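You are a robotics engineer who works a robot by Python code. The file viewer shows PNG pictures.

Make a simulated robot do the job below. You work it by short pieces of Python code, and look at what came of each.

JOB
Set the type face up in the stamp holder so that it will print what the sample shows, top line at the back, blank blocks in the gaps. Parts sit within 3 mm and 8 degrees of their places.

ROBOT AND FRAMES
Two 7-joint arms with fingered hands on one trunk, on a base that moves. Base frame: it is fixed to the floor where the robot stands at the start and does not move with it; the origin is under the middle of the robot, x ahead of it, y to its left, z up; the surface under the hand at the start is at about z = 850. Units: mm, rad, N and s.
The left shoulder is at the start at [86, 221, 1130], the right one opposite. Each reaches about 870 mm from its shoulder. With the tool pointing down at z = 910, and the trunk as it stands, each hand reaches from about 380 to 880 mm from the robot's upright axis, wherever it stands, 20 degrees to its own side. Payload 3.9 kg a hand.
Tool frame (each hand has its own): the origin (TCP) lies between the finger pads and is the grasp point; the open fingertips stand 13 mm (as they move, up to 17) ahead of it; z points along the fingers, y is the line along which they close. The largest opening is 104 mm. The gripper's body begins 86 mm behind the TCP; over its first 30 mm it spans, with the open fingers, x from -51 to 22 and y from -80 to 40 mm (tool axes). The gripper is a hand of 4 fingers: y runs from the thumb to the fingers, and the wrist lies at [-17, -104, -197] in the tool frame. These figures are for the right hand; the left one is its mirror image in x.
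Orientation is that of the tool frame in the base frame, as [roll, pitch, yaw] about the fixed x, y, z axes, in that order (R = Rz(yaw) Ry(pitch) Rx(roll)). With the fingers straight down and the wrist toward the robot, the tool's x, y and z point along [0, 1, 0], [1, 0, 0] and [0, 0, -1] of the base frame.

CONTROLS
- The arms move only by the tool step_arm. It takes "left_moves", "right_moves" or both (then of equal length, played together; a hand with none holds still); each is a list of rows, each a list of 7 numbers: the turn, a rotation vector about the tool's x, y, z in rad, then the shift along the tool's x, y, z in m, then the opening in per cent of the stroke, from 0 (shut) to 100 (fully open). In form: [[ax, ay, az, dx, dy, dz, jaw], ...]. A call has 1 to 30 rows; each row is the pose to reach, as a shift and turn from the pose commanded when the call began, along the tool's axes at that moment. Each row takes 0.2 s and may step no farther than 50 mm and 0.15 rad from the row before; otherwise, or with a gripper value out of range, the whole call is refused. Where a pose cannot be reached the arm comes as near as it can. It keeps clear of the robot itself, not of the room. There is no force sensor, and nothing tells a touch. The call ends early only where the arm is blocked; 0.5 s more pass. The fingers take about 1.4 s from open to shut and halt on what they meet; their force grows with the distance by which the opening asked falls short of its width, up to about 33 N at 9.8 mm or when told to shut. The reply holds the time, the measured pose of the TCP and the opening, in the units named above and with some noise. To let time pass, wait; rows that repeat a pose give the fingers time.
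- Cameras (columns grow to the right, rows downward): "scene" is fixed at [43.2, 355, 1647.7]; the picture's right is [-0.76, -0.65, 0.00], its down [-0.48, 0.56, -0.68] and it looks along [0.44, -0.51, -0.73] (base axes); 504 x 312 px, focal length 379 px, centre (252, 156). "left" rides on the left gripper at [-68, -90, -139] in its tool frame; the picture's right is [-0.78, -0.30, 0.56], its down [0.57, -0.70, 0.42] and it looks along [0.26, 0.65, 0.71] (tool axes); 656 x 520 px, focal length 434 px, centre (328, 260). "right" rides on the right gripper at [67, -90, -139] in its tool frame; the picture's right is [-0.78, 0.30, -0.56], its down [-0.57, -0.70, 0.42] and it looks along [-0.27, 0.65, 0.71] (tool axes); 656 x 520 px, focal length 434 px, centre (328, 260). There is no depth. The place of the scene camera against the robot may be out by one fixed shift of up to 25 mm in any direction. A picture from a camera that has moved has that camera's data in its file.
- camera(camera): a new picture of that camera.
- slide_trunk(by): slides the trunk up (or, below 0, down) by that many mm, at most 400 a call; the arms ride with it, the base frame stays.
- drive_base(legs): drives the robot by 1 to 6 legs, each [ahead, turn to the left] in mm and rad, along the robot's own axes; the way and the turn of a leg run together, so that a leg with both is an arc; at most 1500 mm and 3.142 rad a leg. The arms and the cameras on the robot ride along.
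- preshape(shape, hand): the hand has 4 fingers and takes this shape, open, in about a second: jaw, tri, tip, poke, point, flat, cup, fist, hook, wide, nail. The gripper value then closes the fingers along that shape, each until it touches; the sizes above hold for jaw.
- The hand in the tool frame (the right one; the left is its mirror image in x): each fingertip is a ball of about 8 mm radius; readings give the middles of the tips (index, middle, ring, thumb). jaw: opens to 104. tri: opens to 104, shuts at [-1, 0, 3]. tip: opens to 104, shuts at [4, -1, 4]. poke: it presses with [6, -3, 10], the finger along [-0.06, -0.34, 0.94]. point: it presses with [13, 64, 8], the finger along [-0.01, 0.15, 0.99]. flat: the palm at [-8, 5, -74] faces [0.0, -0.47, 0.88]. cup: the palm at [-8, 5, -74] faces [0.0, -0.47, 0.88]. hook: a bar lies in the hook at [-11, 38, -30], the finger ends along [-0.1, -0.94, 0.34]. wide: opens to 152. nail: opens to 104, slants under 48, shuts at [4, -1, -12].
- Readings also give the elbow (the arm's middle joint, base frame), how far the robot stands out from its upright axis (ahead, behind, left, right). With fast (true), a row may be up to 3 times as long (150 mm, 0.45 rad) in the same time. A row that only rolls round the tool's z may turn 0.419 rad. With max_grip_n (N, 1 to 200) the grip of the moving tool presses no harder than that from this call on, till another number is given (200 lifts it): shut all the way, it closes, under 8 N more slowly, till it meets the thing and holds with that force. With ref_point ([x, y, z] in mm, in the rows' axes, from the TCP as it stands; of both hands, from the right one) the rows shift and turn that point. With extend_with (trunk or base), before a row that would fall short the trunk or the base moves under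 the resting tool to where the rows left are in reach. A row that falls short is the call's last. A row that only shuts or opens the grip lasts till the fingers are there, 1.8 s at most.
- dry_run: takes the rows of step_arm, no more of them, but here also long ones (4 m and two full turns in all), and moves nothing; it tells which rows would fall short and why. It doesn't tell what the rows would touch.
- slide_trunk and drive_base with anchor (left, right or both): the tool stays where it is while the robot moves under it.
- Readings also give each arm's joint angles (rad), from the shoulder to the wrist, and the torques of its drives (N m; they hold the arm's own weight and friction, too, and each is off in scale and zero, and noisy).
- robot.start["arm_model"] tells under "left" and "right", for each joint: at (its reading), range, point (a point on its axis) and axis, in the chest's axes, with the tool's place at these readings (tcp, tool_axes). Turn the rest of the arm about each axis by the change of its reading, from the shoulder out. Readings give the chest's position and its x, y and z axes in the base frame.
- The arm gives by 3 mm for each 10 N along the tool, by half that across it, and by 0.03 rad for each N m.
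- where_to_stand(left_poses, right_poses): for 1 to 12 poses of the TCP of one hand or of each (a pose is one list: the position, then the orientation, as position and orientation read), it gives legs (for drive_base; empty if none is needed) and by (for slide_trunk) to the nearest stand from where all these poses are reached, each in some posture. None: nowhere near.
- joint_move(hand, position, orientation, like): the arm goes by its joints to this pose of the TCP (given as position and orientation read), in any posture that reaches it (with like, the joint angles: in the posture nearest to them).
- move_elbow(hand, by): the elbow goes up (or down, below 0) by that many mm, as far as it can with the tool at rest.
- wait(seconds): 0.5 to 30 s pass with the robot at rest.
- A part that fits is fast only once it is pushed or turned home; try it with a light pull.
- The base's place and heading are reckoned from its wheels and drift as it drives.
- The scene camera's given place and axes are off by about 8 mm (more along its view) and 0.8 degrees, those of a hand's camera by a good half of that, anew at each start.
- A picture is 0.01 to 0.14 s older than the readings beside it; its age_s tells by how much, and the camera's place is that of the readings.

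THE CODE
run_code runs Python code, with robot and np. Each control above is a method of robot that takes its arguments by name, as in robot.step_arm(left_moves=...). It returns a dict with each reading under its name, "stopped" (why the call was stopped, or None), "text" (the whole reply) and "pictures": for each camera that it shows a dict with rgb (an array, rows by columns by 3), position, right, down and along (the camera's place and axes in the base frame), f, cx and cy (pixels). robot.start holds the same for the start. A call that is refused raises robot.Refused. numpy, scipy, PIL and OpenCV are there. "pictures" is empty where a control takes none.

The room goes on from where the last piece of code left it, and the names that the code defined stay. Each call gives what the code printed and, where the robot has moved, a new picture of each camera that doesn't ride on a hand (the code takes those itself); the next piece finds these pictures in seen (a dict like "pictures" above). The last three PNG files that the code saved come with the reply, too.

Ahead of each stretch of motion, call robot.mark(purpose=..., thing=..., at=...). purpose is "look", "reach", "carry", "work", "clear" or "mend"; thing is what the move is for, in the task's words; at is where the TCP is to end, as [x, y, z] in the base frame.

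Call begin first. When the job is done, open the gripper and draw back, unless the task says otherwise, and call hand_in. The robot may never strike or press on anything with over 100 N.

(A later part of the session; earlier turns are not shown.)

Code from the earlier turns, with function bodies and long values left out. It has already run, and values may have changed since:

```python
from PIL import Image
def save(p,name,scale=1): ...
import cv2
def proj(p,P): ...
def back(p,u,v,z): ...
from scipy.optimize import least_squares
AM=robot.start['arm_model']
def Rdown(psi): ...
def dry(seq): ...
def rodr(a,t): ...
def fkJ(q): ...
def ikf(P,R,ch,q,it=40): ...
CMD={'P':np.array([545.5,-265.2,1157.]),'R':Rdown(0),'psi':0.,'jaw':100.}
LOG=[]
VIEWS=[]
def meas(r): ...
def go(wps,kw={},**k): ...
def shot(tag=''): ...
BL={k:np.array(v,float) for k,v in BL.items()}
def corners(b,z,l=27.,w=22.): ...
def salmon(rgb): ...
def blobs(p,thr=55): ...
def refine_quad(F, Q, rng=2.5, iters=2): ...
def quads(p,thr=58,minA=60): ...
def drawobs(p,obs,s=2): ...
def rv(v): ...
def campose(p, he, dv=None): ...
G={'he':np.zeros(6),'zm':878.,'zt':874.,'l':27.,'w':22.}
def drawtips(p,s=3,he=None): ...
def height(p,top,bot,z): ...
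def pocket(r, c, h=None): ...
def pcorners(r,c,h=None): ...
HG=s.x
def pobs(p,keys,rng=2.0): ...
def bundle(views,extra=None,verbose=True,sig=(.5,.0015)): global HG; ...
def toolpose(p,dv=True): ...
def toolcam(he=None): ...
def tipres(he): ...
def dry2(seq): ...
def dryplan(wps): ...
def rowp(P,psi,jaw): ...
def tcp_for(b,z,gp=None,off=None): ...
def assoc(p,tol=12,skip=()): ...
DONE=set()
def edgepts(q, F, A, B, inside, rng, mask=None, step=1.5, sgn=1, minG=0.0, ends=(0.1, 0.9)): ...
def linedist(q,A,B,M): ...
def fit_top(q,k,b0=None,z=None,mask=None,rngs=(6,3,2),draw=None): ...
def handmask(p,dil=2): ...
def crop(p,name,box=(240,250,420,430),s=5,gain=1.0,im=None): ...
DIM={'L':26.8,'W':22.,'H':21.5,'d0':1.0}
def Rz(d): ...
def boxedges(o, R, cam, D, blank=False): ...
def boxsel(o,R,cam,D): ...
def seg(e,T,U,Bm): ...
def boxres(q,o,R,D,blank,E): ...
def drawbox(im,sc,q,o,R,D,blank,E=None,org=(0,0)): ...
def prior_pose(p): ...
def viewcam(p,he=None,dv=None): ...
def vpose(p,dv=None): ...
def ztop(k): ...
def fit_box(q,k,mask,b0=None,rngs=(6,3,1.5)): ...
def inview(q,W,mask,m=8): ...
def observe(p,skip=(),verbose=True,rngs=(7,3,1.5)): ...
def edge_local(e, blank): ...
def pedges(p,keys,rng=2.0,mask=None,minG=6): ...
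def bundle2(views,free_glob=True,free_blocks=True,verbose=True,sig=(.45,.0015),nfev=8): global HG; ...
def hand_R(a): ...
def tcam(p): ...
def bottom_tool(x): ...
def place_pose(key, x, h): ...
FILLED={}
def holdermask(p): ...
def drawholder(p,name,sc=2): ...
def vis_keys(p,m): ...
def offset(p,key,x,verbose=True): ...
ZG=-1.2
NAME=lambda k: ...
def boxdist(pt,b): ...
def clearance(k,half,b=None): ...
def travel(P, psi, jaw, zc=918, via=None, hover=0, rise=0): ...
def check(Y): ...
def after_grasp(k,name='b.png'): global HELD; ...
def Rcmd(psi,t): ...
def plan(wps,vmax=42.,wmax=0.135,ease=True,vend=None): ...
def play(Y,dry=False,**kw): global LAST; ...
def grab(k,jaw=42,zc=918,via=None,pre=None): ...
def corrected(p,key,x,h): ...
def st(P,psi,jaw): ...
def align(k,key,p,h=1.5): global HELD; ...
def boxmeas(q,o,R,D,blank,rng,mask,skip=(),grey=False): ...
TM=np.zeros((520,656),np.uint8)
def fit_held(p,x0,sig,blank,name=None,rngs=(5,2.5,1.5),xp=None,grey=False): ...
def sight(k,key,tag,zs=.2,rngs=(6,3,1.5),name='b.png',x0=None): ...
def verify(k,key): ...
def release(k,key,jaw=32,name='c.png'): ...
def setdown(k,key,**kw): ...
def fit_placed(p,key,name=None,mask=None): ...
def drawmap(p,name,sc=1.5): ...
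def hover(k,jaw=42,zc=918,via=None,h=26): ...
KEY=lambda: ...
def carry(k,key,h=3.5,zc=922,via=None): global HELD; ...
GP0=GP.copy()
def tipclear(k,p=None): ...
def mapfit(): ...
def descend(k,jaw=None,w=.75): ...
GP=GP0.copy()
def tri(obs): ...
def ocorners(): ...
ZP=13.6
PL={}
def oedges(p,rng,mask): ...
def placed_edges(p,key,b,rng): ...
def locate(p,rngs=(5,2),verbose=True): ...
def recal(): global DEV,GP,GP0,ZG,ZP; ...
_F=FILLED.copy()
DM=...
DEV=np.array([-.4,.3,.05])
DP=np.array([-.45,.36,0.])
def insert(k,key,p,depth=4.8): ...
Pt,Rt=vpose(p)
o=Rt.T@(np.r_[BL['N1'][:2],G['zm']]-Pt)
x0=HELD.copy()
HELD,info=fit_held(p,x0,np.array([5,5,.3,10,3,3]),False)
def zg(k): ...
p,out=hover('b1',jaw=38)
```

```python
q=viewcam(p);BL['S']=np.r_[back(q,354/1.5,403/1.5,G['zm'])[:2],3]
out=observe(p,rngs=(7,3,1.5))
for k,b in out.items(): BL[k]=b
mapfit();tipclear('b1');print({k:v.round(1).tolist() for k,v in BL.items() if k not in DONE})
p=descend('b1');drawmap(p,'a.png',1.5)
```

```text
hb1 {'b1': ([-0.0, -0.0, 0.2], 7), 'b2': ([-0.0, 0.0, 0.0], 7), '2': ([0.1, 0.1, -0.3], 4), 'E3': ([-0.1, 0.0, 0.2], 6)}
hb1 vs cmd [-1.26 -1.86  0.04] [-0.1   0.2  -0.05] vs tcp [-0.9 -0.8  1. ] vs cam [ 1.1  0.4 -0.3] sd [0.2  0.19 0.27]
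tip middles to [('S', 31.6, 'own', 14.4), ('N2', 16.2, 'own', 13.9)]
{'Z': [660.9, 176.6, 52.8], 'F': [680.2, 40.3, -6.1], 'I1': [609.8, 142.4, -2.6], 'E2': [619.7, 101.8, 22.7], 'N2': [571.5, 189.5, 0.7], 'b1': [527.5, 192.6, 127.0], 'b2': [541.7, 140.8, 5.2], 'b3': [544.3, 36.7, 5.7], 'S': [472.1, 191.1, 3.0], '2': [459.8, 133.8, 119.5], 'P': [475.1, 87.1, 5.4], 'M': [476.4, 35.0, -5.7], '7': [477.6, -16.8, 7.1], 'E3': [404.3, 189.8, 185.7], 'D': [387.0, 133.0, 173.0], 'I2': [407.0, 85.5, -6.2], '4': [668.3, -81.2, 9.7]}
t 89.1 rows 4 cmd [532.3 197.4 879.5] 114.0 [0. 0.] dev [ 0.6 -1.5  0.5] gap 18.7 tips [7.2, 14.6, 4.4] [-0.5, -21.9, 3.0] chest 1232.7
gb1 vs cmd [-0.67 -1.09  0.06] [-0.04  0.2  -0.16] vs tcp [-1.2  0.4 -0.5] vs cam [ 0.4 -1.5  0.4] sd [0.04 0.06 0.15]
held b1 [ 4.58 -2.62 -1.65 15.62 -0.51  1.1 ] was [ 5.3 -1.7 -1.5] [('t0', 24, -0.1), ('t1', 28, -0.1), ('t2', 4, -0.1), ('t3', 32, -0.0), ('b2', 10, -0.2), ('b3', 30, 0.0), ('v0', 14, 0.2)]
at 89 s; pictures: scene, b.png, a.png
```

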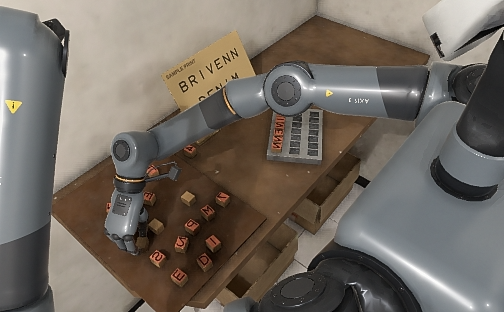

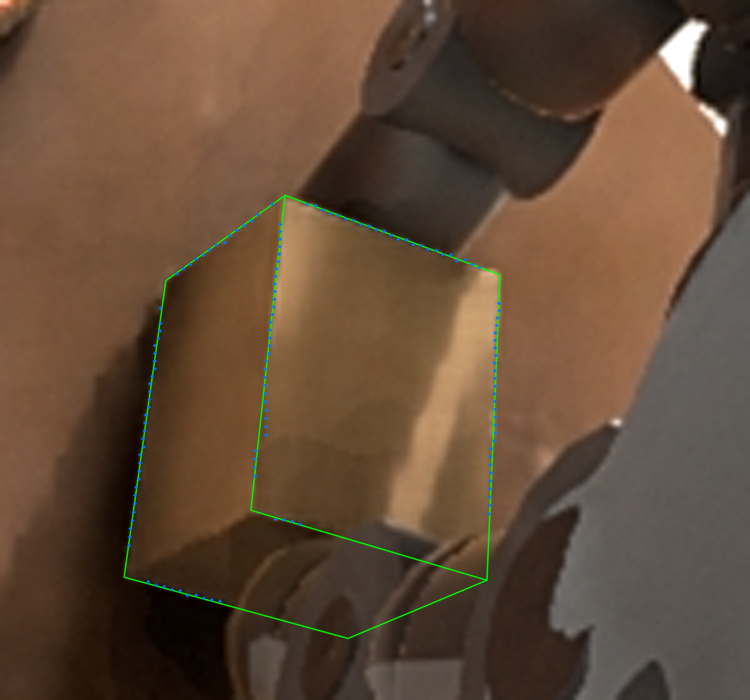

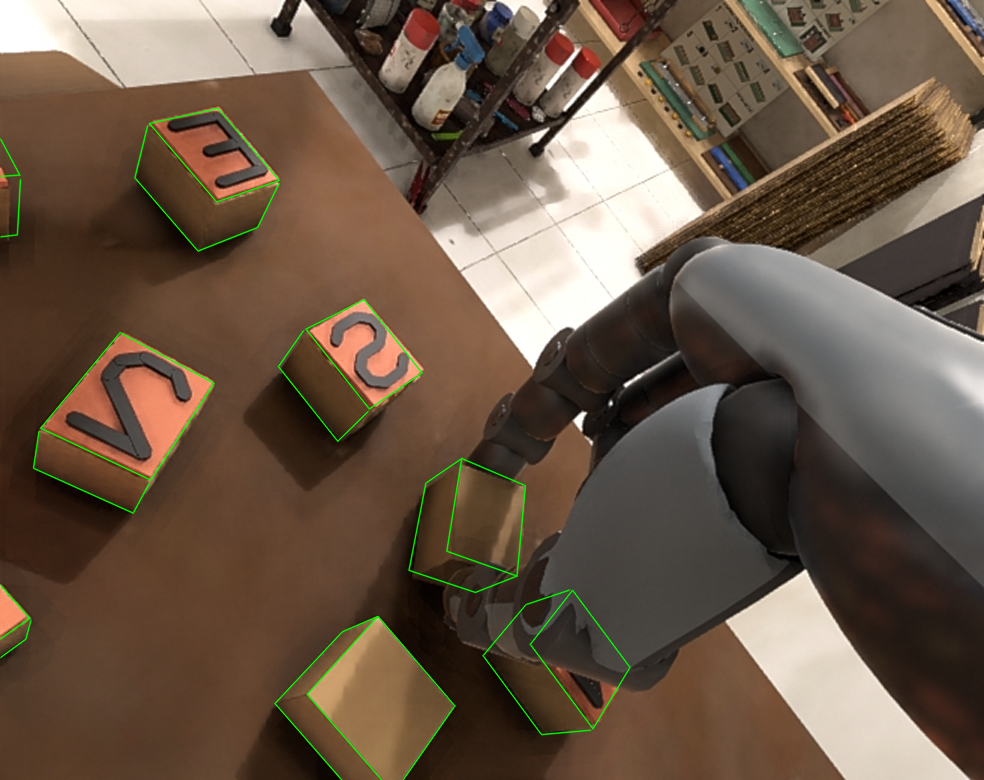

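```python
def release(k,key,name='c.png'):
    jaw=32 if key[0]==0 else 29
    P=CMD['P'].copy();psi=CMD['psi'];s=np.zeros(3) if key[0]==0 else Rz(HG[2])@[-.6,0,0]
    robot.mark(purpose='clear',thing=NAME(k),at=[float(v) for v in P+s+[0,0,24]])
    play(np.array([st(P,psi,jaw),st(P+s+[0,0,4],psi,jaw),st(P+s+[0,0,13],psi,jaw),st(P+s+[0,0,24],psi,jaw)]))
    FILLED[key]=k;DONE.add(k)
    p=shot('r'+k);locate(p,(5,2));x=fit_placed(p,key,mask=TM)
    crop(p,name,box=(170,190,420,450),gain=1.3,s=3)
    ok=abs(x[2]-HG[3]-14.2)<1.7;print('SEATED' if ok else 'CHECK SEAT');return ok
p=carry('b1',(1,6),h=4);save(p,'a.png',1.5)
```

```text
t 93.4 rows 19 cmd [ 536.  -405.3  894. ] 20.3 [0. 0.] dev [-1.1  1.2 -1.2] gap 18.1 tips [7.2, 14.6, 4.4] [-1.1, -21.2, 3.4] chest 1232.8
pb1 vs cmd [-0.37  0.3  -0.3 ] sd [0.05 0.04 0.1 ] edges 32 0 [('o1', 0.1)]
held [ 4.75 -2.8  -1.59 15.21 -0.86  1.18] change [-0.7 -0.3  0.1  2.2 -0.4  0.1] [('t0', 24, -0.1), ('t1', 27, -0.0), ('t2', 3, -0.1), ('t3', 32, 0.0), ('b2', 10, -0.5), ('b3', 31, 0.0), ('v0', 15, 0.1)]
to pocket: back 0.49 left 0.84, foot over rim 3.59, yaw -2.25, lean [1.3 1. ]
at 93 s; pictures: scene, b.png, a.png
```

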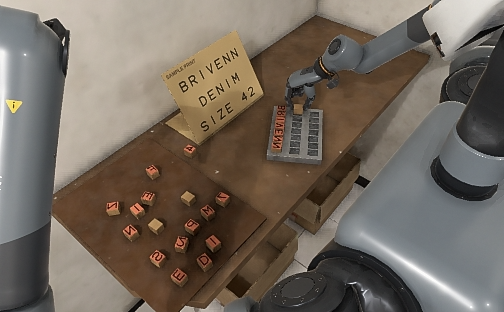

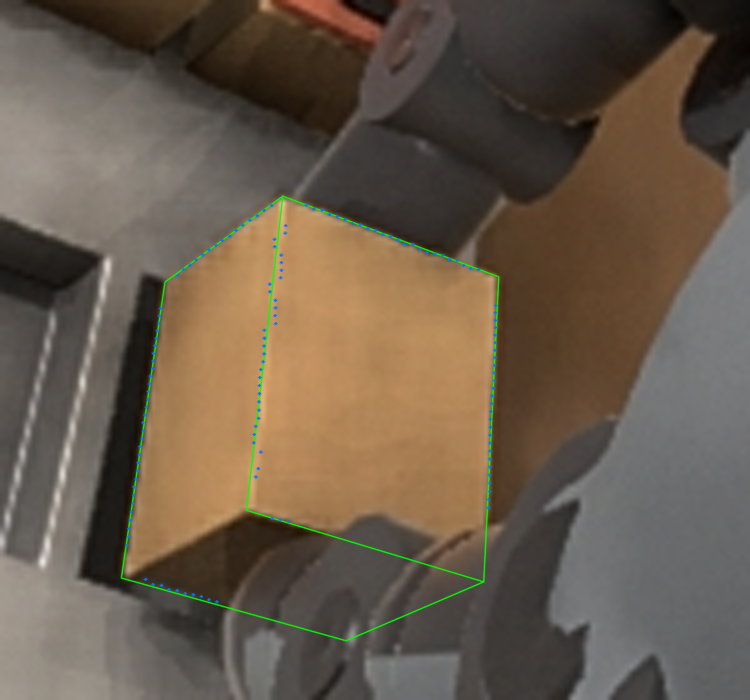

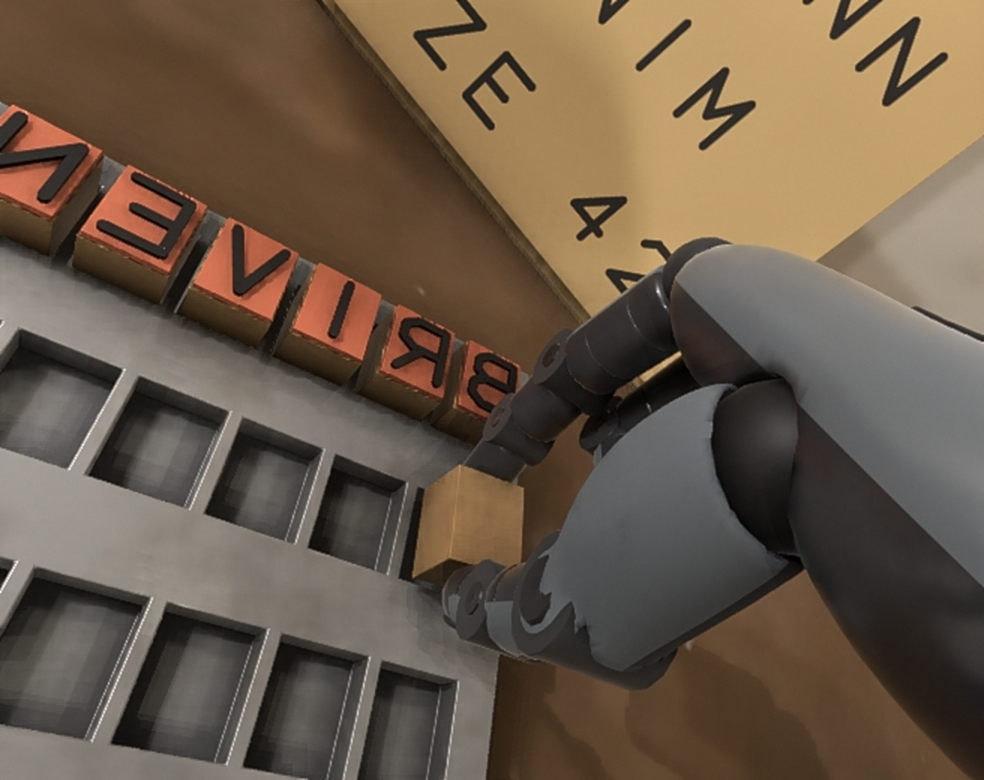

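```python
def verify(k,key):
    p=shot('i'+k);locate(p,(5,2));bl=k[0]=='b'
    q=tcam(p);E=boxmeas(q,HELD[:3],hand_R(HELD[3:]),DIM,bl,3,None,skip=[('t',3 if bl else 1),('t',2),('b',2),('b',3),('v',2)])
    mv=[round(float(np.median(r)),1) for r in boxres(q,HELD[:3],hand_R(HELD[3:]),DIM,bl,E) if len(r)>3]
    e,dy=offset(p,key,HELD);dt=np.array(LOG[-1][4]['right_joint torques'])-LOG[-2][4]['right_joint torques']
    print('edge shifts in hand (px)',mv,'torque change',dt[:4].round(1))
    p['ok']=bool(e[2]>2.5 and len(mv)>=2 and max(np.abs(mv))<1.3);print('IN' if p['ok'] else 'NOT SURE')
    return p
p=insert('b1',(1,6),p);crop(p,'a.png',gain=1.3,s=4)
if p['ok']: release('b1',(1,6))
```

```text
t 94.2 rows 3 cmd [ 535.7 -404.2  885.5] 18.1 [0. 0.] dev [-0.8  1.3 -1.5] gap 18.1 tips [7.2, 14.6, 4.4] [-1.1, -21.2, 3.4] chest 1232.7
ib1 vs cmd [-0.3   0.23 -0.33] sd [0.05 0.04 0.09] edges 29 6 [('o1', 0.2)]
to pocket: back -0.03 left -0.22, foot over rim -5.00, yaw -0.12, lean [1.4 0.9]
edge shifts in hand (px) [-0.1, -0.2, 0.2] torque change [-0.1  0.8 -0.5 -0. ]
IN
t 96.3 rows 4 cmd [ 535.2 -404.5  909.5] 18.1 [0. 0.] dev [-0.7  0.7  0.9] gap 30.2 tips [8.9, 21.8, 3.8] [-0.2, -24.2, 2.7] chest 1233.1
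rb1 vs cmd [0.31 0.24 0.6 ] sd [0.07 0.06 0.11] edges 28 6 [('o1', 0.2)]
b1 face over rim 14.4 off [0.4 0.1] yaw -0.2 [22, 16, 14, 31]
SEATED
at 96 s; pictures: scene, a.png, c.png
```

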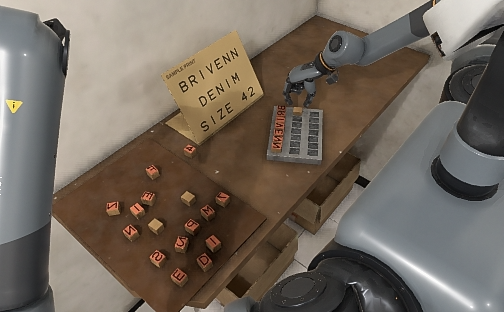

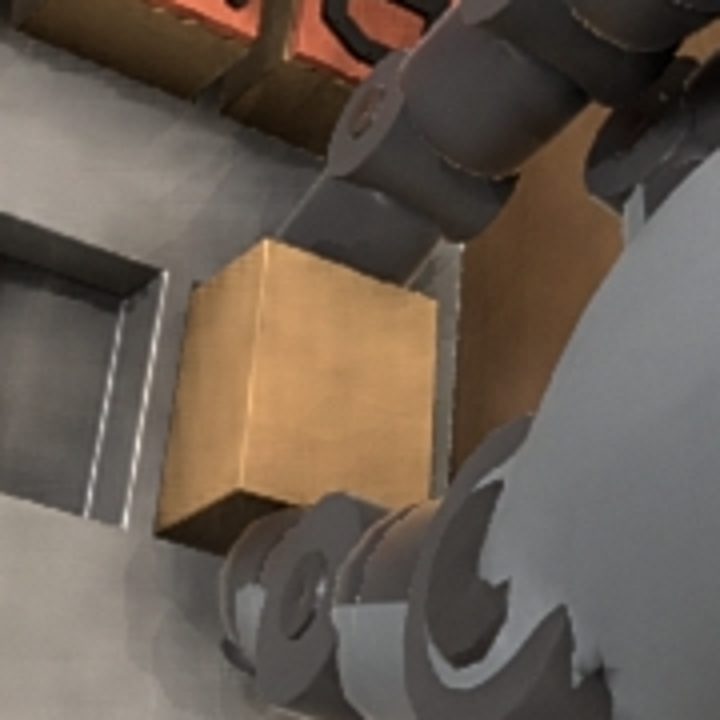

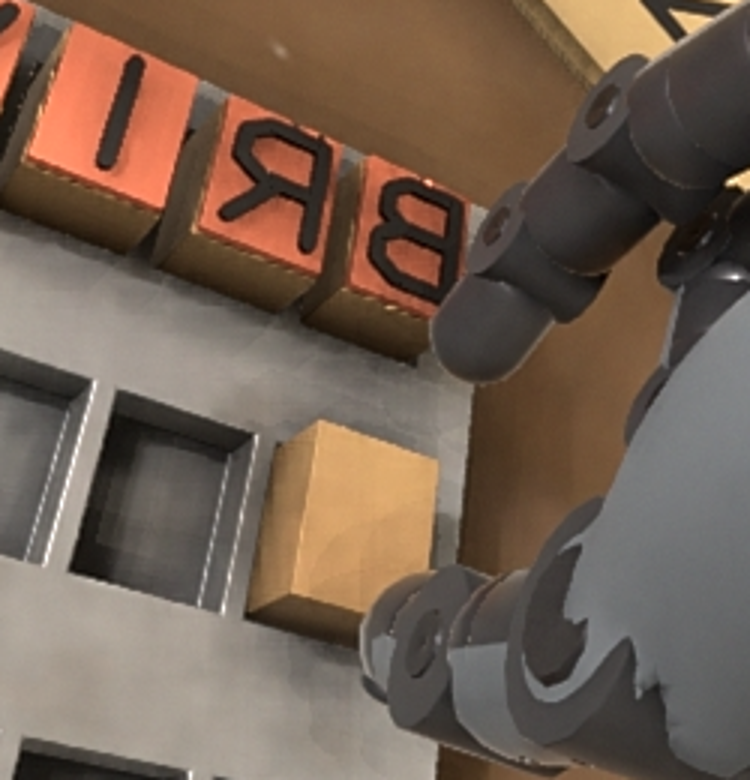

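```python
BL['D']=np.array([389.,131,173])
p,out=hover('D',jaw=40)
for k,b in out.items(): BL[k]=b
mapfit();tipclear('D');drawmap(p,'a.png',1.5)
```

```text
clearance [('I2', 50.0), ('2', 29.1)]
t 101.2 rows 22 cmd [389.3 136.2 905.5] 160.0 [0. 0.] dev [-0.1  0.5  0.4] gap 40.5 tips [9.1, 28.0, 3.5] [0.0, -28.9, 2.7] chest 1233.1
hD {'D': ([0.0, 0.8, -1.2], 5), 'I2': ([0.1, 1.8, 0.2], 8)}
hD vs cmd [-0.75 -1.28  0.61] [-0.08  0.14  0.04] vs tcp [-0.7 -1.8  0.2] vs cam [ 1.7 -2.6 -0.4] sd [0.2  0.2  0.33]
tip middles to [('E3', 51.9, 'own', 16.2), ('I2', 29.0, 'own', 14.3)]
at 101 s; pictures: scene, a.png
```

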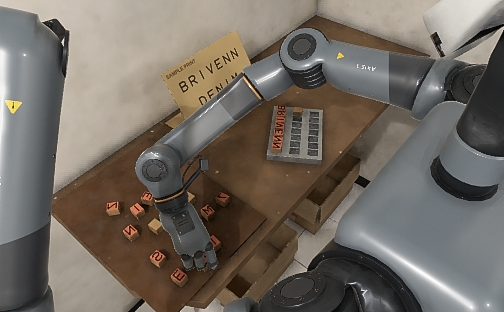

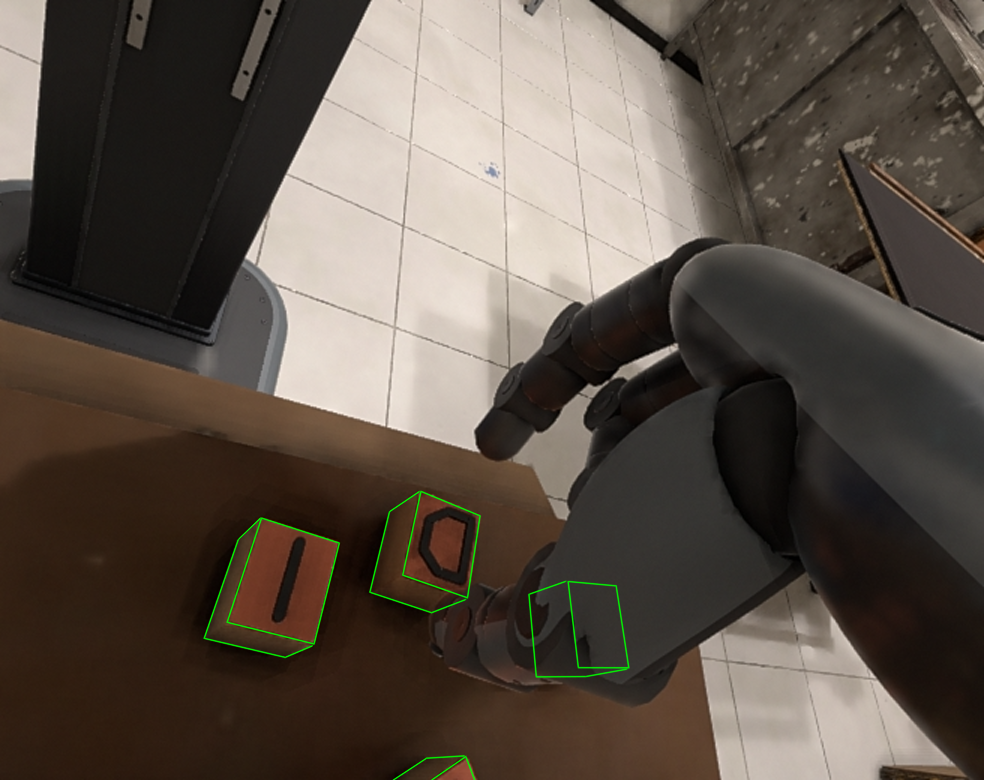

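```python
def after_grasp(k,name='b.png'):
    global HELD
    p=shot('g'+k);observe(p,skip=[k],verbose=False,rngs=(6,3,1.5))
    if len(p['eo'])>=1: bundle2([p],free_glob=False,free_blocks=False)
    Pt,Rt=vpose(p);o=Rt.T@(np.r_[BL[k][:2],ztop(k)]-Pt);x0=np.r_[4.,-1.8,o[2]-.3,15,0,1]
    x,info=fit_held(p,x0,np.array([5,5,.3,10,3,3]),k[0]=='b',name,rngs=(7,4,2.5,1.5));print('held',k,x.round(2),'was',o.round(1),info)
    HELD=x;p['good']=bool(len(info)>=4 and max(abs(i[2]) for i in info)<1 and np.abs(x[4:]).max()<4 and abs(x[3]-15)<6)
    return p
def carry(k,key,h=3.5,zc=922,via=None):
    global HELD
    x0=HELD+[.5,-0.1,0,-1.5,0,0]
    P,psi=place_pose(key,x0,h);P=P-DEV
    robot.mark(purpose='carry',thing=NAME(k),at=[float(v) for v in P-[0,0,h+5]])
    Y=plan(travel(P,psi,0,zc,via,hover=16,rise=909-CMD['P'][2]));check(Y);play(Y)
    p,x=sight(k,key,'p',x0=x0);HELD=x;return p
p=descend('D')
if p['good']: ok=setdown('D',(1,5))
```

```text
t 103.6 rows 4 cmd [389.8 136.2 879.1] 159.1 [0. 0.] dev [-0.4  1.  -0.3] gap 22.7 tips [7.7, 19.1, 4.3] [-0.5, -18.0, 3.3] chest 1233.1
gD vs cmd [-0.22 -0.65 -0.25] [ 0.19 -0.09  0.02] vs tcp [ 0.1 -1.6  0. ] vs cam [ 1.  -0.6 -0.9] sd [0.11 0.1  0.29]
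held D [ 5.16  0.73 -2.68 17.05 -1.02  1.49] was [ 5.3 -1.3 -2.3] [('t0', 18, 0.6), ('t2', 13, 0.2), ('t3', 32, 0.0), ('b2', 10, 0.1), ('b3', 31, 0.0), ('v0', 15, 0.3)]
t 108.7 rows 23 cmd [ 518.1 -383.8  892.5] 17.8 [0. 0.] dev [-0.5 -1.5  0.4] gap 22.6 tips [7.7, 19.1, 4.3] [1.5, -18.0, 3.1] chest 1232.9
pD vs cmd [ 0.28 -0.64 -0.01] sd [0.04 0.04 0.08] edges 34 12 [('o1', 0.1)]
held [ 6.04  0.89 -2.73 13.63 -0.21  2.23] change [ 0.4  0.3 -0.  -1.9  0.8  0.7] [('t0', 24, 0.4), ('t2', 23, -0.8), ('t3', 31, 0.0), ('b2', 9, 0.2), ('b3', 30, 0.1), ('v0', 16, 0.7)]
to pocket: back -0.08 left 0.50, foot over rim 3.50, yaw 1.70, lean [2.3 0.1]
t 109.7 rows 3 cmd [ 517.9 -383.4  884.2] 19.5 [0. 0.] dev [-0.5 -0.  -0.2] gap 22.5 tips [7.7, 19.1, 4.3] [-1.2, -17.7, 2.6] chest 1232.9
iD vs cmd [ 0.26 -0.19  0.33] sd [0.04 0.03 0.07] edges 34 13 [('o1', 0.1)]
to pocket: back -0.30 left -0.40, foot over rim -4.46, yaw 0.15, lean [2.3 0.1]
edge shifts in hand (px) [-0.3, -1.3, 1.8] torque change [-0.8  0.7  0.6 -0.4]
NOT SURE
at 110 s; pictures: scene, b.png, a.png
```

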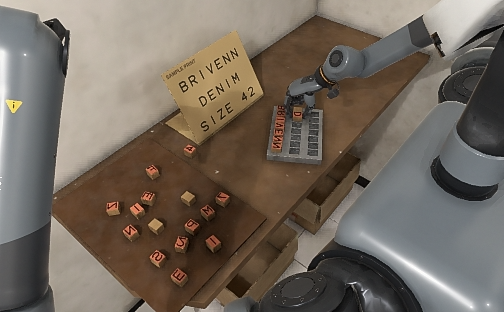

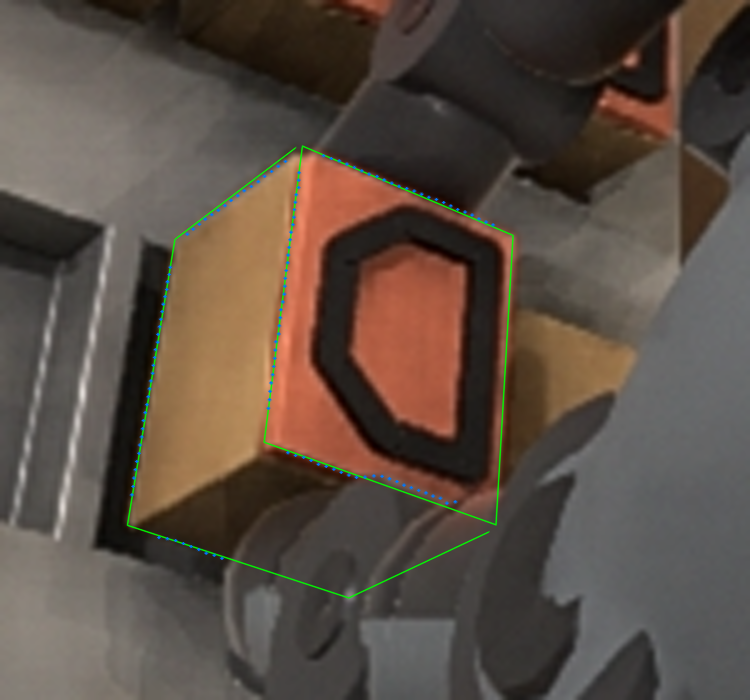

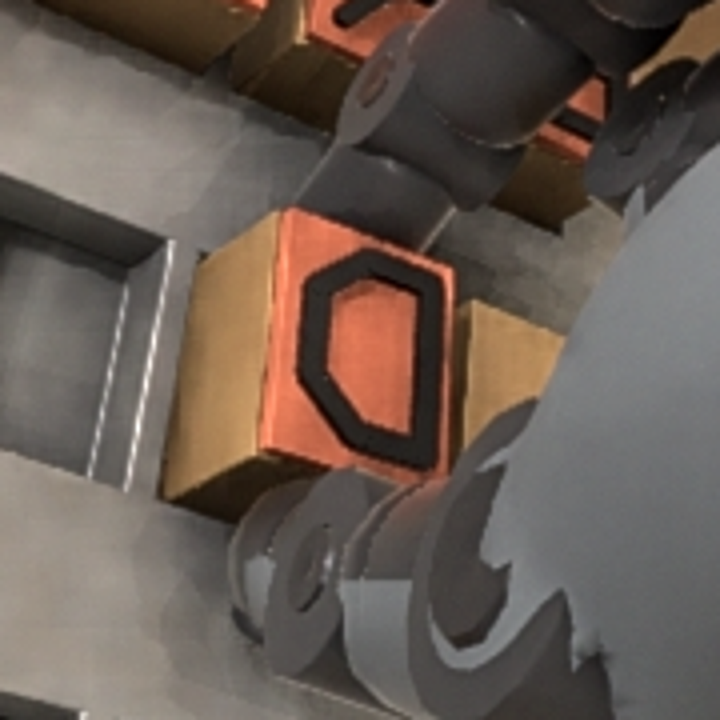

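```python
def refit_in(p,k,key,name='b.png'):
    q=tcam(p);x=HELD.copy();bl=k[0]=='b'
    for rng in (5,2.5,1.5):
        E=boxmeas(q,x[:3],hand_R(x[3:]),DIM,bl,rng,TM,skip=[('b',2),('b',3),('v',2)]+([] if bl else [('t',1)]));c=max(.4,rng/3)
        def f(y):
            r=np.concatenate(boxres(q,y[:3],hand_R(y[3:]),DIM,bl,E));return np.r_[np.sign(r)*c*np.sqrt(np.log1p((r/c)**2)),(y-HELD)/[2,.3,3,5,5,3]]
        x=least_squares(f,x).x
    print('refit',x.round(2),'change',(x-HELD).round(1));e,dy=offset(p,key,x)
    box=(250,270,400,410);sc=5;im=cv2.resize(np.clip(p['rgb'][box[1]:box[3],box[0]:box[2]]*1.6,0,255).astype(np.uint8),None,fx=sc,fy=sc,interpolation=cv2.INTER_CUBIC)
    drawbox(im,sc,q,x[:3],hand_R(x[3:]),DIM,bl,E,org=box[:2])
    cv2.polylines(im,[np.round(((proj(viewcam(p),pcorners(*key))-box[:2])*sc-.5)*16).astype(np.int32)],True,(255,0,255),1,cv2.LINE_AA,4)
    Image.fromarray(im).save(name);return x,e
x,e=refit_in(VIEWS[-1],'D',(1,5))
```

```text
refit [ 5.26  0.92 -2.76 15.92 -1.54  1.86] change [-0.8  0.  -0.   2.3 -1.3 -0.4]
to pocket: back -0.30 left 0.90, foot over rim -4.44, yaw -2.12, lean [1.9 1.5]
at 110 s; pictures: b.png
```

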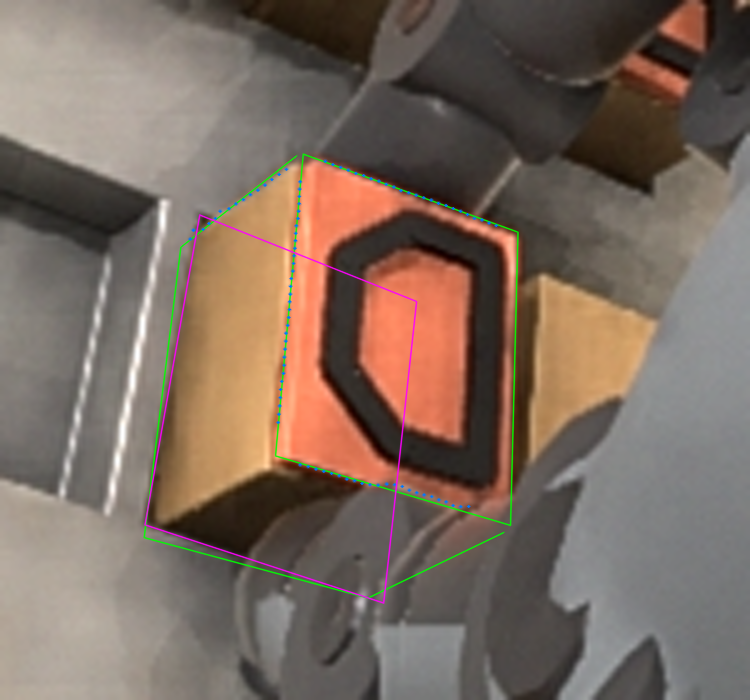

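```python
if release('D',(1,5)): p=grab('E2',jaw=40)
```

```text
t 111.6 rows 4 cmd [ 517.4 -383.7  908.2] 19.5 [0. 0.] dev [-0.   0.7 -0.1] gap 31.2 tips [9.2, 21.4, 4.0] [0.5, -24.7, 2.7] chest 1232.9
rD vs cmd [-0.45  0.11  0.02] sd [0.06 0.05 0.08] edges 33 16 [('o1', 0.1)]
D face over rim 14.6 off [-0.2 -0.2] yaw -0.4 [22, 14, 30]
SEATED
clearance [('I1', 29.4), ('I1', 41.3)]
DRY: right hand would fall short: row 4, 5, 6, 7, 8, 9, 10, 11, 12, 13, 14, 15, 16 (row 4: joint 3, 7 at its end (1 is at the shoulder); short by 31.0 mm and 0.017 rad; another posture of the arm reaches the last pose; with extend_with the robot looks for a place from which the rows are in reach)
Traceback (most recent call last):
  File "code56", line 2, in <module>
    if release('D',(1,5)): p=grab('E2',jaw=40)
                             ~~~~^^^^^^^^^^^^^
  File "code33", line 30, in grab
    Y=plan(travel(P,psi,jaw,zc,via,hover=24));check(Y)
                                              ~~~~~^^^
  File "code32", line 23, in check
    if d!='every row is in reach': print('DRY:',d);raise RuntimeError('not in reach')
                                                   ^^^^^^^^^^^^^^^^^^^^^^^^^^^^^^^^^^
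RuntimeError: not in reach
at 112 s; pictures: scene, c.png
```

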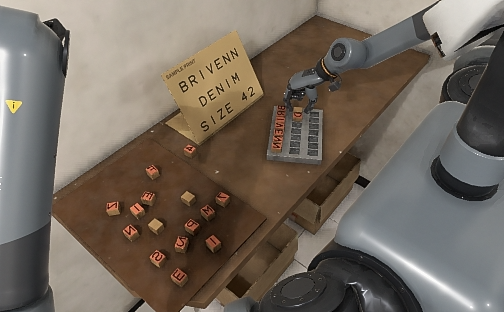

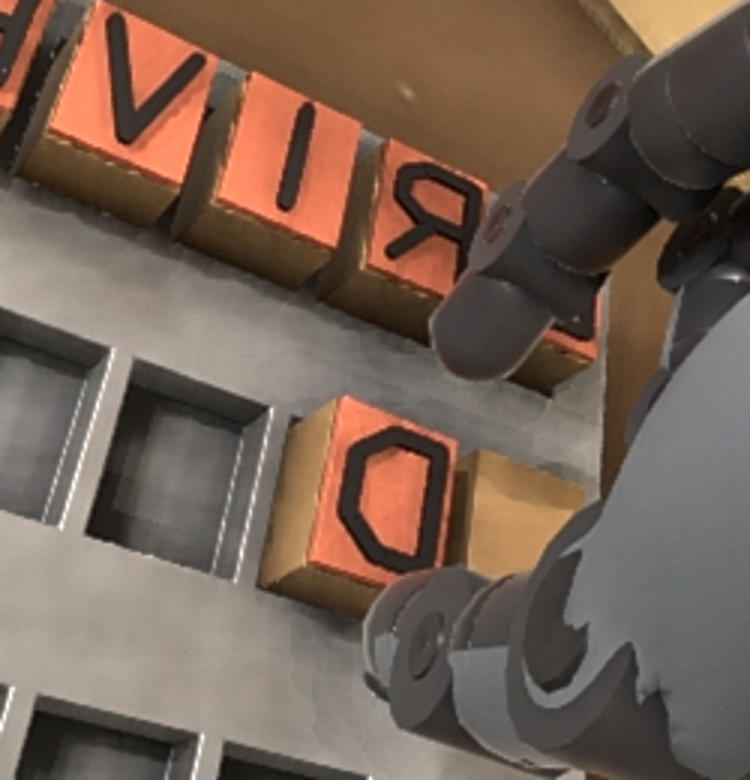

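```python
for L in LOG[-22:]: print(L[0].round(),round(L[1]),L[4]['right_joint angles'],L[4]['right_elbow'])
print(AM['right']['range'])
```

```text
[672. 105. 880.] 31 [1.51, 0.325, -1.857, 1.18, 1.098, -0.543, 1.063] [376.8, -207.5, 1217.9]
[ 517. -289.  893.] 21 [1.3, 1.618, -1.986, 2.119, 0.473, -0.335, 1.204] [181.0, -488.6, 1290.7]
[ 517. -288.  885.] 21 [1.262, 1.6, -1.965, 2.098, 0.433, -0.328, 1.236] [187.6, -489.7, 1290.1]
[ 517. -288.  909.] 21 [1.354, 1.646, -2.004, 2.155, 0.559, -0.356, 1.134] [176.0, -489.2, 1305.0]
[559. -33. 879.] 16 [1.384, 0.881, -1.857, 1.936, 0.518, -0.838, 1.63] [345.0, -365.4, 1239.0]
[ 502. -264.  894.] 20 [1.299, 1.616, -1.983, 2.192, 0.401, -0.408, 1.29] [180.1, -491.0, 1291.5]
[ 502. -264.  886.] 20 [1.262, 1.6, -1.965, 2.176, 0.356, -0.415, 1.339] [185.0, -491.2, 1284.6]
[ 502. -264.  910.] 20 [1.365, 1.646, -2.019, 2.231, 0.452, -0.429, 1.267] [178.1, -490.2, 1300.3]
[645.  26. 879.] 81 [1.698, 0.356, -2.508, 1.007, 0.508, 0.649, 1.346] [380.4, -211.6, 1264.7]
[ 488. -242.  893.] 20 [1.435, 1.583, -2.161, 2.229, 0.23, -0.435, 1.492] [195.5, -483.1, 1299.8]
[ 488. -241.  884.] 19 [1.4, 1.564, -2.142, 2.21, 0.199, -0.445, 1.532] [195.1, -483.9, 1294.1]
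[ 488. -241.  908.] 19 [1.485, 1.613, -2.169, 2.267, 0.314, -0.459, 1.433] [187.6, -486.1, 1305.5]
[527. 194. 906.] 115 [1.765, 0.037, -2.384, 0.838, 0.291, 0.916, 1.316] [361.5, -115.8, 1255.9]
[532. 197. 879.] 114 [1.63, -0.021, -2.351, 0.661, 0.19, 0.946, 1.356] [358.5, -110.5, 1216.9]
[ 536. -405.  894.] 20 [1.452, 1.651, -2.227, 1.688, -0.335, 0.182, 1.979] [176.9, -490.9, 1304.1]
[ 536. -404.  885.] 18 [1.436, 1.637, -2.229, 1.693, -0.326, 0.138, 2.002] [175.6, -489.8, 1299.7]
[ 535. -405.  909.] 18 [1.543, 1.677, -2.276, 1.693, -0.517, 0.202, 2.194] [168.4, -488.9, 1314.6]
[389. 136. 906.] 160 [1.573, 0.258, -1.843, 1.166, -0.632, 1.204, 1.183] [379.0, -180.9, 1234.0]
[390. 136. 879.] 159 [1.525, 0.23, -1.864, 1.126, -0.644, 1.171, 1.161] [374.6, -176.2, 1215.6]
[ 518. -384.  892.] 18 [1.428, 1.691, -2.175, 1.747, -0.684, 0.15, 2.344] [162.8, -495.4, 1308.1]
[ 518. -383.  884.] 20 [1.339, 1.681, -2.096, 1.74, -0.618, 0.148, 2.246] [163.6, -495.1, 1296.2]
[ 517. -384.  908.] 20 [1.478, 1.724, -2.185, 1.761, -0.73, 0.201, 2.365] [153.7, -495.6, 1309.7]
[[-1.15192, 2.96706], [-0.40143, 2.56563], [-2.56563, 2.56563], [0.03491, 2.51327], [-2.86234, 2.86234], [-2.00713, 2.00713], [-3.00197, 3.00197]]
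at 112 s; pictures: none, as the robot has not moved
```

```python
P,psi=tcp_for(BL['E2'],zg('E2'))
base=travel(P+[0,0,26],psi,40,920)
print([(np.round(w[0]),round(w[1])) for w in base])
for tx in (0,6,10,-6,-10):
    for dpsi in (0,-10):
        w=[(base[0][0],base[0][1]+dpsi,40,[tx,0]),((base[0][0]*.7+base[1][0]*.3),base[0][1]+dpsi,40,[tx,0])]+base[1:]
        print(tx,dpsi,play(plan(w),dry=True)[:150])
```

```text
[(array([ 529., -330.,  920.]), 19), (array([610.,  44., 920.]), 11), (array([622.,  97., 906.]), 10)]
0 0 right hand would fall short: row 4, 5, 6, 7, 8, 9, 10, 11, 12, 13, 14, 15 (row 4: joint 3, 7 at its end (1 is at the shoulder); short by 22.0 mm and 0
0 -10 right hand would fall short: row 3, 4, 5, 6, 7, 8, 9, 10, 11, 12, 13, 14, 15 (row 3: joint 3, 7 at its end (1 is at the shoulder); short by 39.0 mm an
6 0 right hand would fall short: row 4, 5, 6, 7, 8, 9, 10, 11, 12, 13, 14, 15 (row 4: joint 3, 7 at its end (1 is at the shoulder); short by 22.0 mm and 0
6 -10 right hand would fall short: row 3, 4, 5, 6, 7, 8, 9, 10, 11, 12, 13, 14, 15, 16 (row 3: joint 3, 7 at its end (1 is at the shoulder); short by 22.0 m
10 0 right hand would fall short: row 4, 5, 6, 7, 8, 9, 10, 11, 12, 13, 14, 15 (row 4: joint 3, 7 at its end (1 is at the shoulder); short by 12.0 mm and 0
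10 -10 right hand would fall short: row 3, 4, 5, 6, 7, 8, 9, 10, 11, 12, 13, 14, 15, 16 (row 3: joint 3, 7 at its end (1 is at the shoulder); short by 15.0 m
-6 0 every row is in reach
-6 -10 right hand would fall short: row 3, 4, 5, 6, 7, 8, 9, 10 (row 3: joint 3, 7 at its end (1 is at the shoulder); short by 22.0 mm and 0.07 rad; another 
-10 0 every row is in reach
-10 -10 every row is in reach
at 112 s; pictures: scene
```

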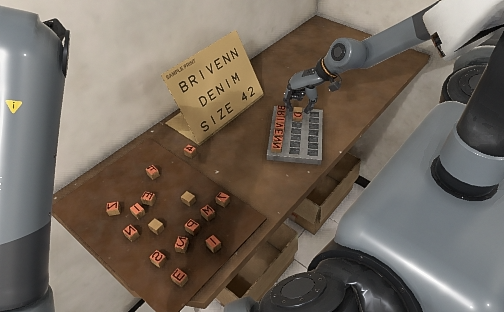

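```python
robot.mark(purpose='reach',thing=NAME('E2'),at=[float(v) for v in P])
w=[(base[0][0]+[0,0,4],base[0][1],40,[-9,0]),((base[0][0]*.7+base[1][0]*.3)+[0,0,4],base[0][1]-2,40,[-9,0])]+base[1:]
Y=plan(w);check(Y);r=play(Y);print(r['right_joint angles'],r['right_elbow'])
def posture(P,psi,q,ch,ez):
    # model: posture with the elbow at height ez
    def f(x):
        T,Rt,J,Pp=fkJ(x);return np.r_[(T+ch-P)/10,cv2.Rodrigues(Rt@Rdown(psi).T)[0].ravel()*30,(Pp[3][2]+ch[2]-ez)/30]
    return least_squares(f,q).x
ch=np.array(r['chest position']);q=np.array(r['right_joint angles'])
for dz in (0,-60,-100,-140): print(dz,posture(CMD['P'],CMD['psi'],q,ch,r['right_elbow'][2]+dz).round(2))
```

```text
t 115.0 rows 15 cmd [622.1  97.3 905.5] 9.7 [0. 0.] dev [-0.2  0.3 -1. ] gap 41.0 tips [9.3, 28.1, 3.6] [0.7, -28.7, 2.5] chest 1228.1
[1.733, 0.38, -2.019, 1.511, 0.974, -0.777, 1.761] [379.9, -202.9, 1281.5]
0 [ 1.73  0.38 -2.02  1.51  0.97 -0.78  1.77]
-60 [ 1.49  0.43 -1.74  1.49  0.82 -0.97  1.58]
-100 [ 1.34  0.42 -1.56  1.48  0.72 -1.07  1.47]
-140 [ 1.19  0.38 -1.39  1.46  0.61 -1.16  1.34]
at 115 s; pictures: scene
```

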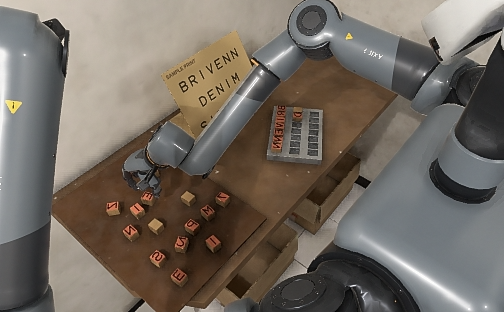

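```python
r=robot.move_elbow(hand='right',by=-150);LAST=r;print(r['stopped'],r['time'],r['right_joint angles'],r['right_elbow'],np.array(r['right_position'])-CMD['P'],r['chest position'])
p=shot('hE2');out=observe(p,rngs=(10,5,3,1.5))
for k,b in out.items(): BL[k]=b
mapfit();tipclear('E2')
if np.abs(vpose(p)[0]-CMD['P']).max()<2.5: p=descend('E2')
```

```text
None 116.5 [1.155, 0.372, -1.342, 1.454, 0.586, -1.185, 1.307] [354.4, -246.9, 1131.2] [ 0.49840938  0.93779446 -1.91395746] [-0.2, -0.8, 1227.8]
hE2 {'Z': ([0.7, 0.1, -0.3], 6), 'I1': ([0.7, -0.0, -0.4], 7), 'E2': ([0.9, -0.1, 0.2], 5), 'N2': ([0.8, 0.9, -0.3], 4), 'b2': ([0.6, 0.0, -0.0], 4)}
hE2 vs cmd [-0.69 -0.02 -0.75] [-0.16  0.13  0.07] vs tcp [-1.2 -1.   1.2] vs cam [ 0.2  0.9 -0.8] sd [0.15 0.15 0.17]
tip middles to [('I1', 32.2, 'own', 16.3), ('I1', 39.1, 'own', 13.9)]
t 118.8 rows 4 cmd [622.7  97.3 880.1] 9.7 [0. 0.] dev [-1.3 -0.6 -0.8] gap 23.5 tips [8.7, 17.2, 3.8] [-1.0, -20.2, 3.9] chest 1227.8
gE2 vs cmd [-0.08  0.34 -0.39] [-0.14  0.15  0.05] vs tcp [1.2 0.9 0.4] vs cam [ 0.8 -0.6 -0.3] sd [0.06 0.03 0.14]
held E2 [ 4.36 -0.64 -1.78 16.57 -0.56  0.63] was [ 4.7 -2.  -1.4] [('t0', 24, 0.3), ('t2', 7, 0.3), ('t3', 32, 0.0), ('b2', 6, 0.3), ('b3', 31, 0.1), ('v0', 15, 0.6)]
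at 119 s; pictures: scene, b.png
```

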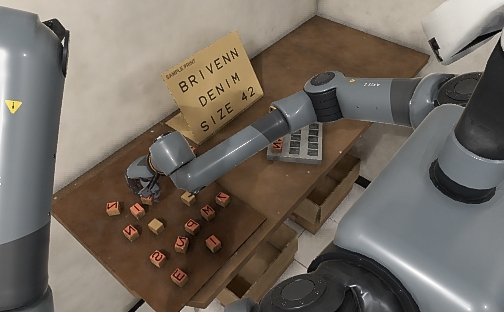

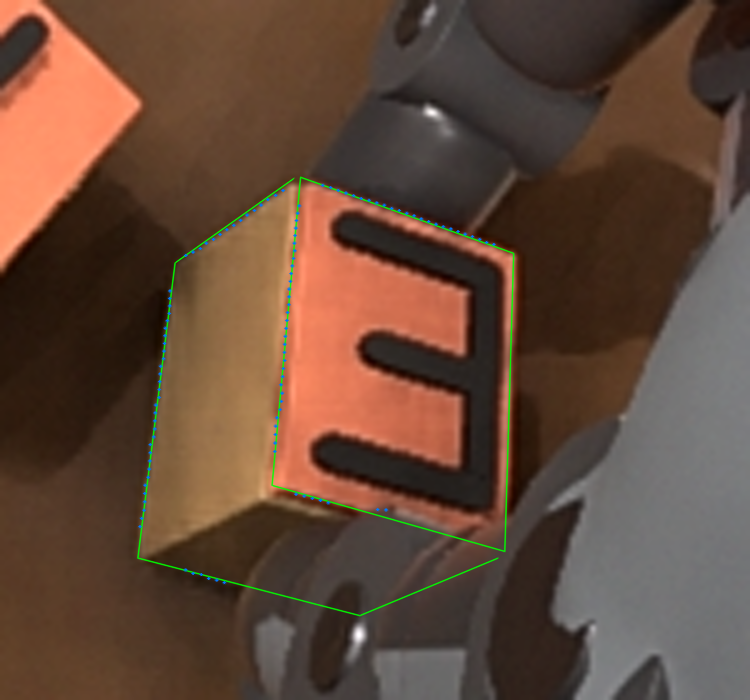

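```python
TMH=TM.copy();TMH[360:430,318:420]=1
def fit_held(p,x0,sig,blank,name=None,rngs=(5,2.5,1.5),xp=None,grey=False):
    q=tcam(p);x=np.array(x0,float);xp=x.copy() if xp is None else xp
    for rng in rngs:
        E=boxmeas(q,x[:3],hand_R(x[3:]),DIM,blank,rng,TMH,skip=[] if blank else [('t',1)],grey=grey);c=max(.4,rng/3)
        def f(y):
            r=np.concatenate(boxres(q,y[:3],hand_R(y[3:]),DIM,blank,E));return np.r_[np.sign(r)*c*np.sqrt(np.log1p((r/c)**2)),(y-xp)/sig]
        x=least_squares(f,x,max_nfev=15).x
    rs=boxres(q,x[:3],hand_R(x[3:]),DIM,blank,E)
    info=[(e[0]+str(e[1]),len(r),round(float(np.median(r)),1)) for (e,M),r in zip(E,rs) if len(r)>2]
    if name:
        box=(250,270,400,410);sc=4;im=cv2.resize(np.clip(p['rgb'][box[1]:box[3],box[0]:box[2]]*1.3,0,255).astype(np.uint8),None,fx=sc,fy=sc,interpolation=cv2.INTER_CUBIC)
        drawbox(im,sc,q,x[:3],hand_R(x[3:]),DIM,blank,E,org=box[:2]);Image.fromarray(im).save(name)
    return x,info
ok=setdown('E2',(1,4));print(LAST['right_joint angles'],LAST['right_elbow'])
if ok: p=grab('N2',jaw=40);print(LAST['right_joint angles'],LAST['right_elbow'])
```

```text
t 122.4 rows 16 cmd [ 504.2 -360.4  893.4] 18.3 [0. 0.] dev [-0.4  0.2 -0.8] gap 23.4 tips [8.7, 17.2, 3.8] [0.6, -20.4, 2.7] chest 1227.6
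pE2 vs cmd [-0.46  0.26  0.38] sd [0.04 0.04 0.07] edges 35 11 [('o1', 0.0), ('o3', -0.1)]
held [ 5.01 -0.74 -1.81 13.89 -0.19  0.26] change [ 0.1  0.  -0.  -1.2  0.4 -0.4] [('t0', 24, 0.3), ('t2', 8, 0.1), ('t3', 32, 0.0), ('b2', 9, 0.1), ('b3', 31, 0.1), ('v0', 15, 0.7)]
to pocket: back -0.04 left -0.29, foot over rim 3.87, yaw 1.38, lean [0.5 0.1]
t 123.2 rows 3 cmd [ 504.2 -360.4  885. ] 19.7 [0. 0.] dev [ 0.1 -0.9 -1.7] gap 23.4 tips [8.7, 17.2, 3.8] [0.6, -20.4, 2.7] chest 1227.6
iE2 vs cmd [-0.54 -0.16 -0.01] sd [0.04 0.03 0.06] edges 37 9 [('o1', 0.0), ('o3', -0.3)]
to pocket: back 0.27 left -0.00, foot over rim -4.96, yaw -0.08, lean [0.5 0.2]
edge shifts in hand (px) [0.4, -0.0, 0.8] torque change [ 0.   0.1 -0.1  0. ]
IN
t 125.1 rows 4 cmd [ 503.7 -360.7  909. ] 19.7 [0. 0.] dev [ 0.6  0.  -0.1] gap 28.7 tips [9.6, 21.6, 3.7] [0.7, -22.8, 3.4] chest 1227.6
rE2 vs cmd [-0.25  0.5   0.18] sd [0.06 0.05 0.07] edges 36 12 [('o1', 0.1), ('o3', -0.1)]
E2 face over rim 14.8 off [-0.3 -0.2] yaw -0.3 [22, 13, 30]
SEATED
[0.63, 1.787, -1.201, 2.15, 1.0, -0.365, 0.63] [121.5, -508.4, 1283.0]
clearance [('I1', 36.8), ('b2', 37.7)]
t 130.4 rows 18 cmd [572.1 185.3 879.5] -12.2 [0. 0.] dev [ 0.2  0.3 -0.9] gap 22.8 tips [7.7, 16.7, 4.2] [-1.8, -20.1, 2.4] chest 1227.2
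held N2 [ 4.16 -0.56 -2.39 16.03 -0.66  0.89] was [ 5.1 -1.4 -1.9] [('t0', 24, 0.5), ('t2', 5, 0.4), ('t3', 32, -0.0), ('b2', 9, 0.2), ('b3', 31, 0.1), ('v0', 15, 0.3)]
[1.173, -0.035, -1.379, 1.133, 0.492, -1.456, 1.716] [334.7, -130.3, 1111.5]
at 130 s; pictures: scene, c.png, b.png
```

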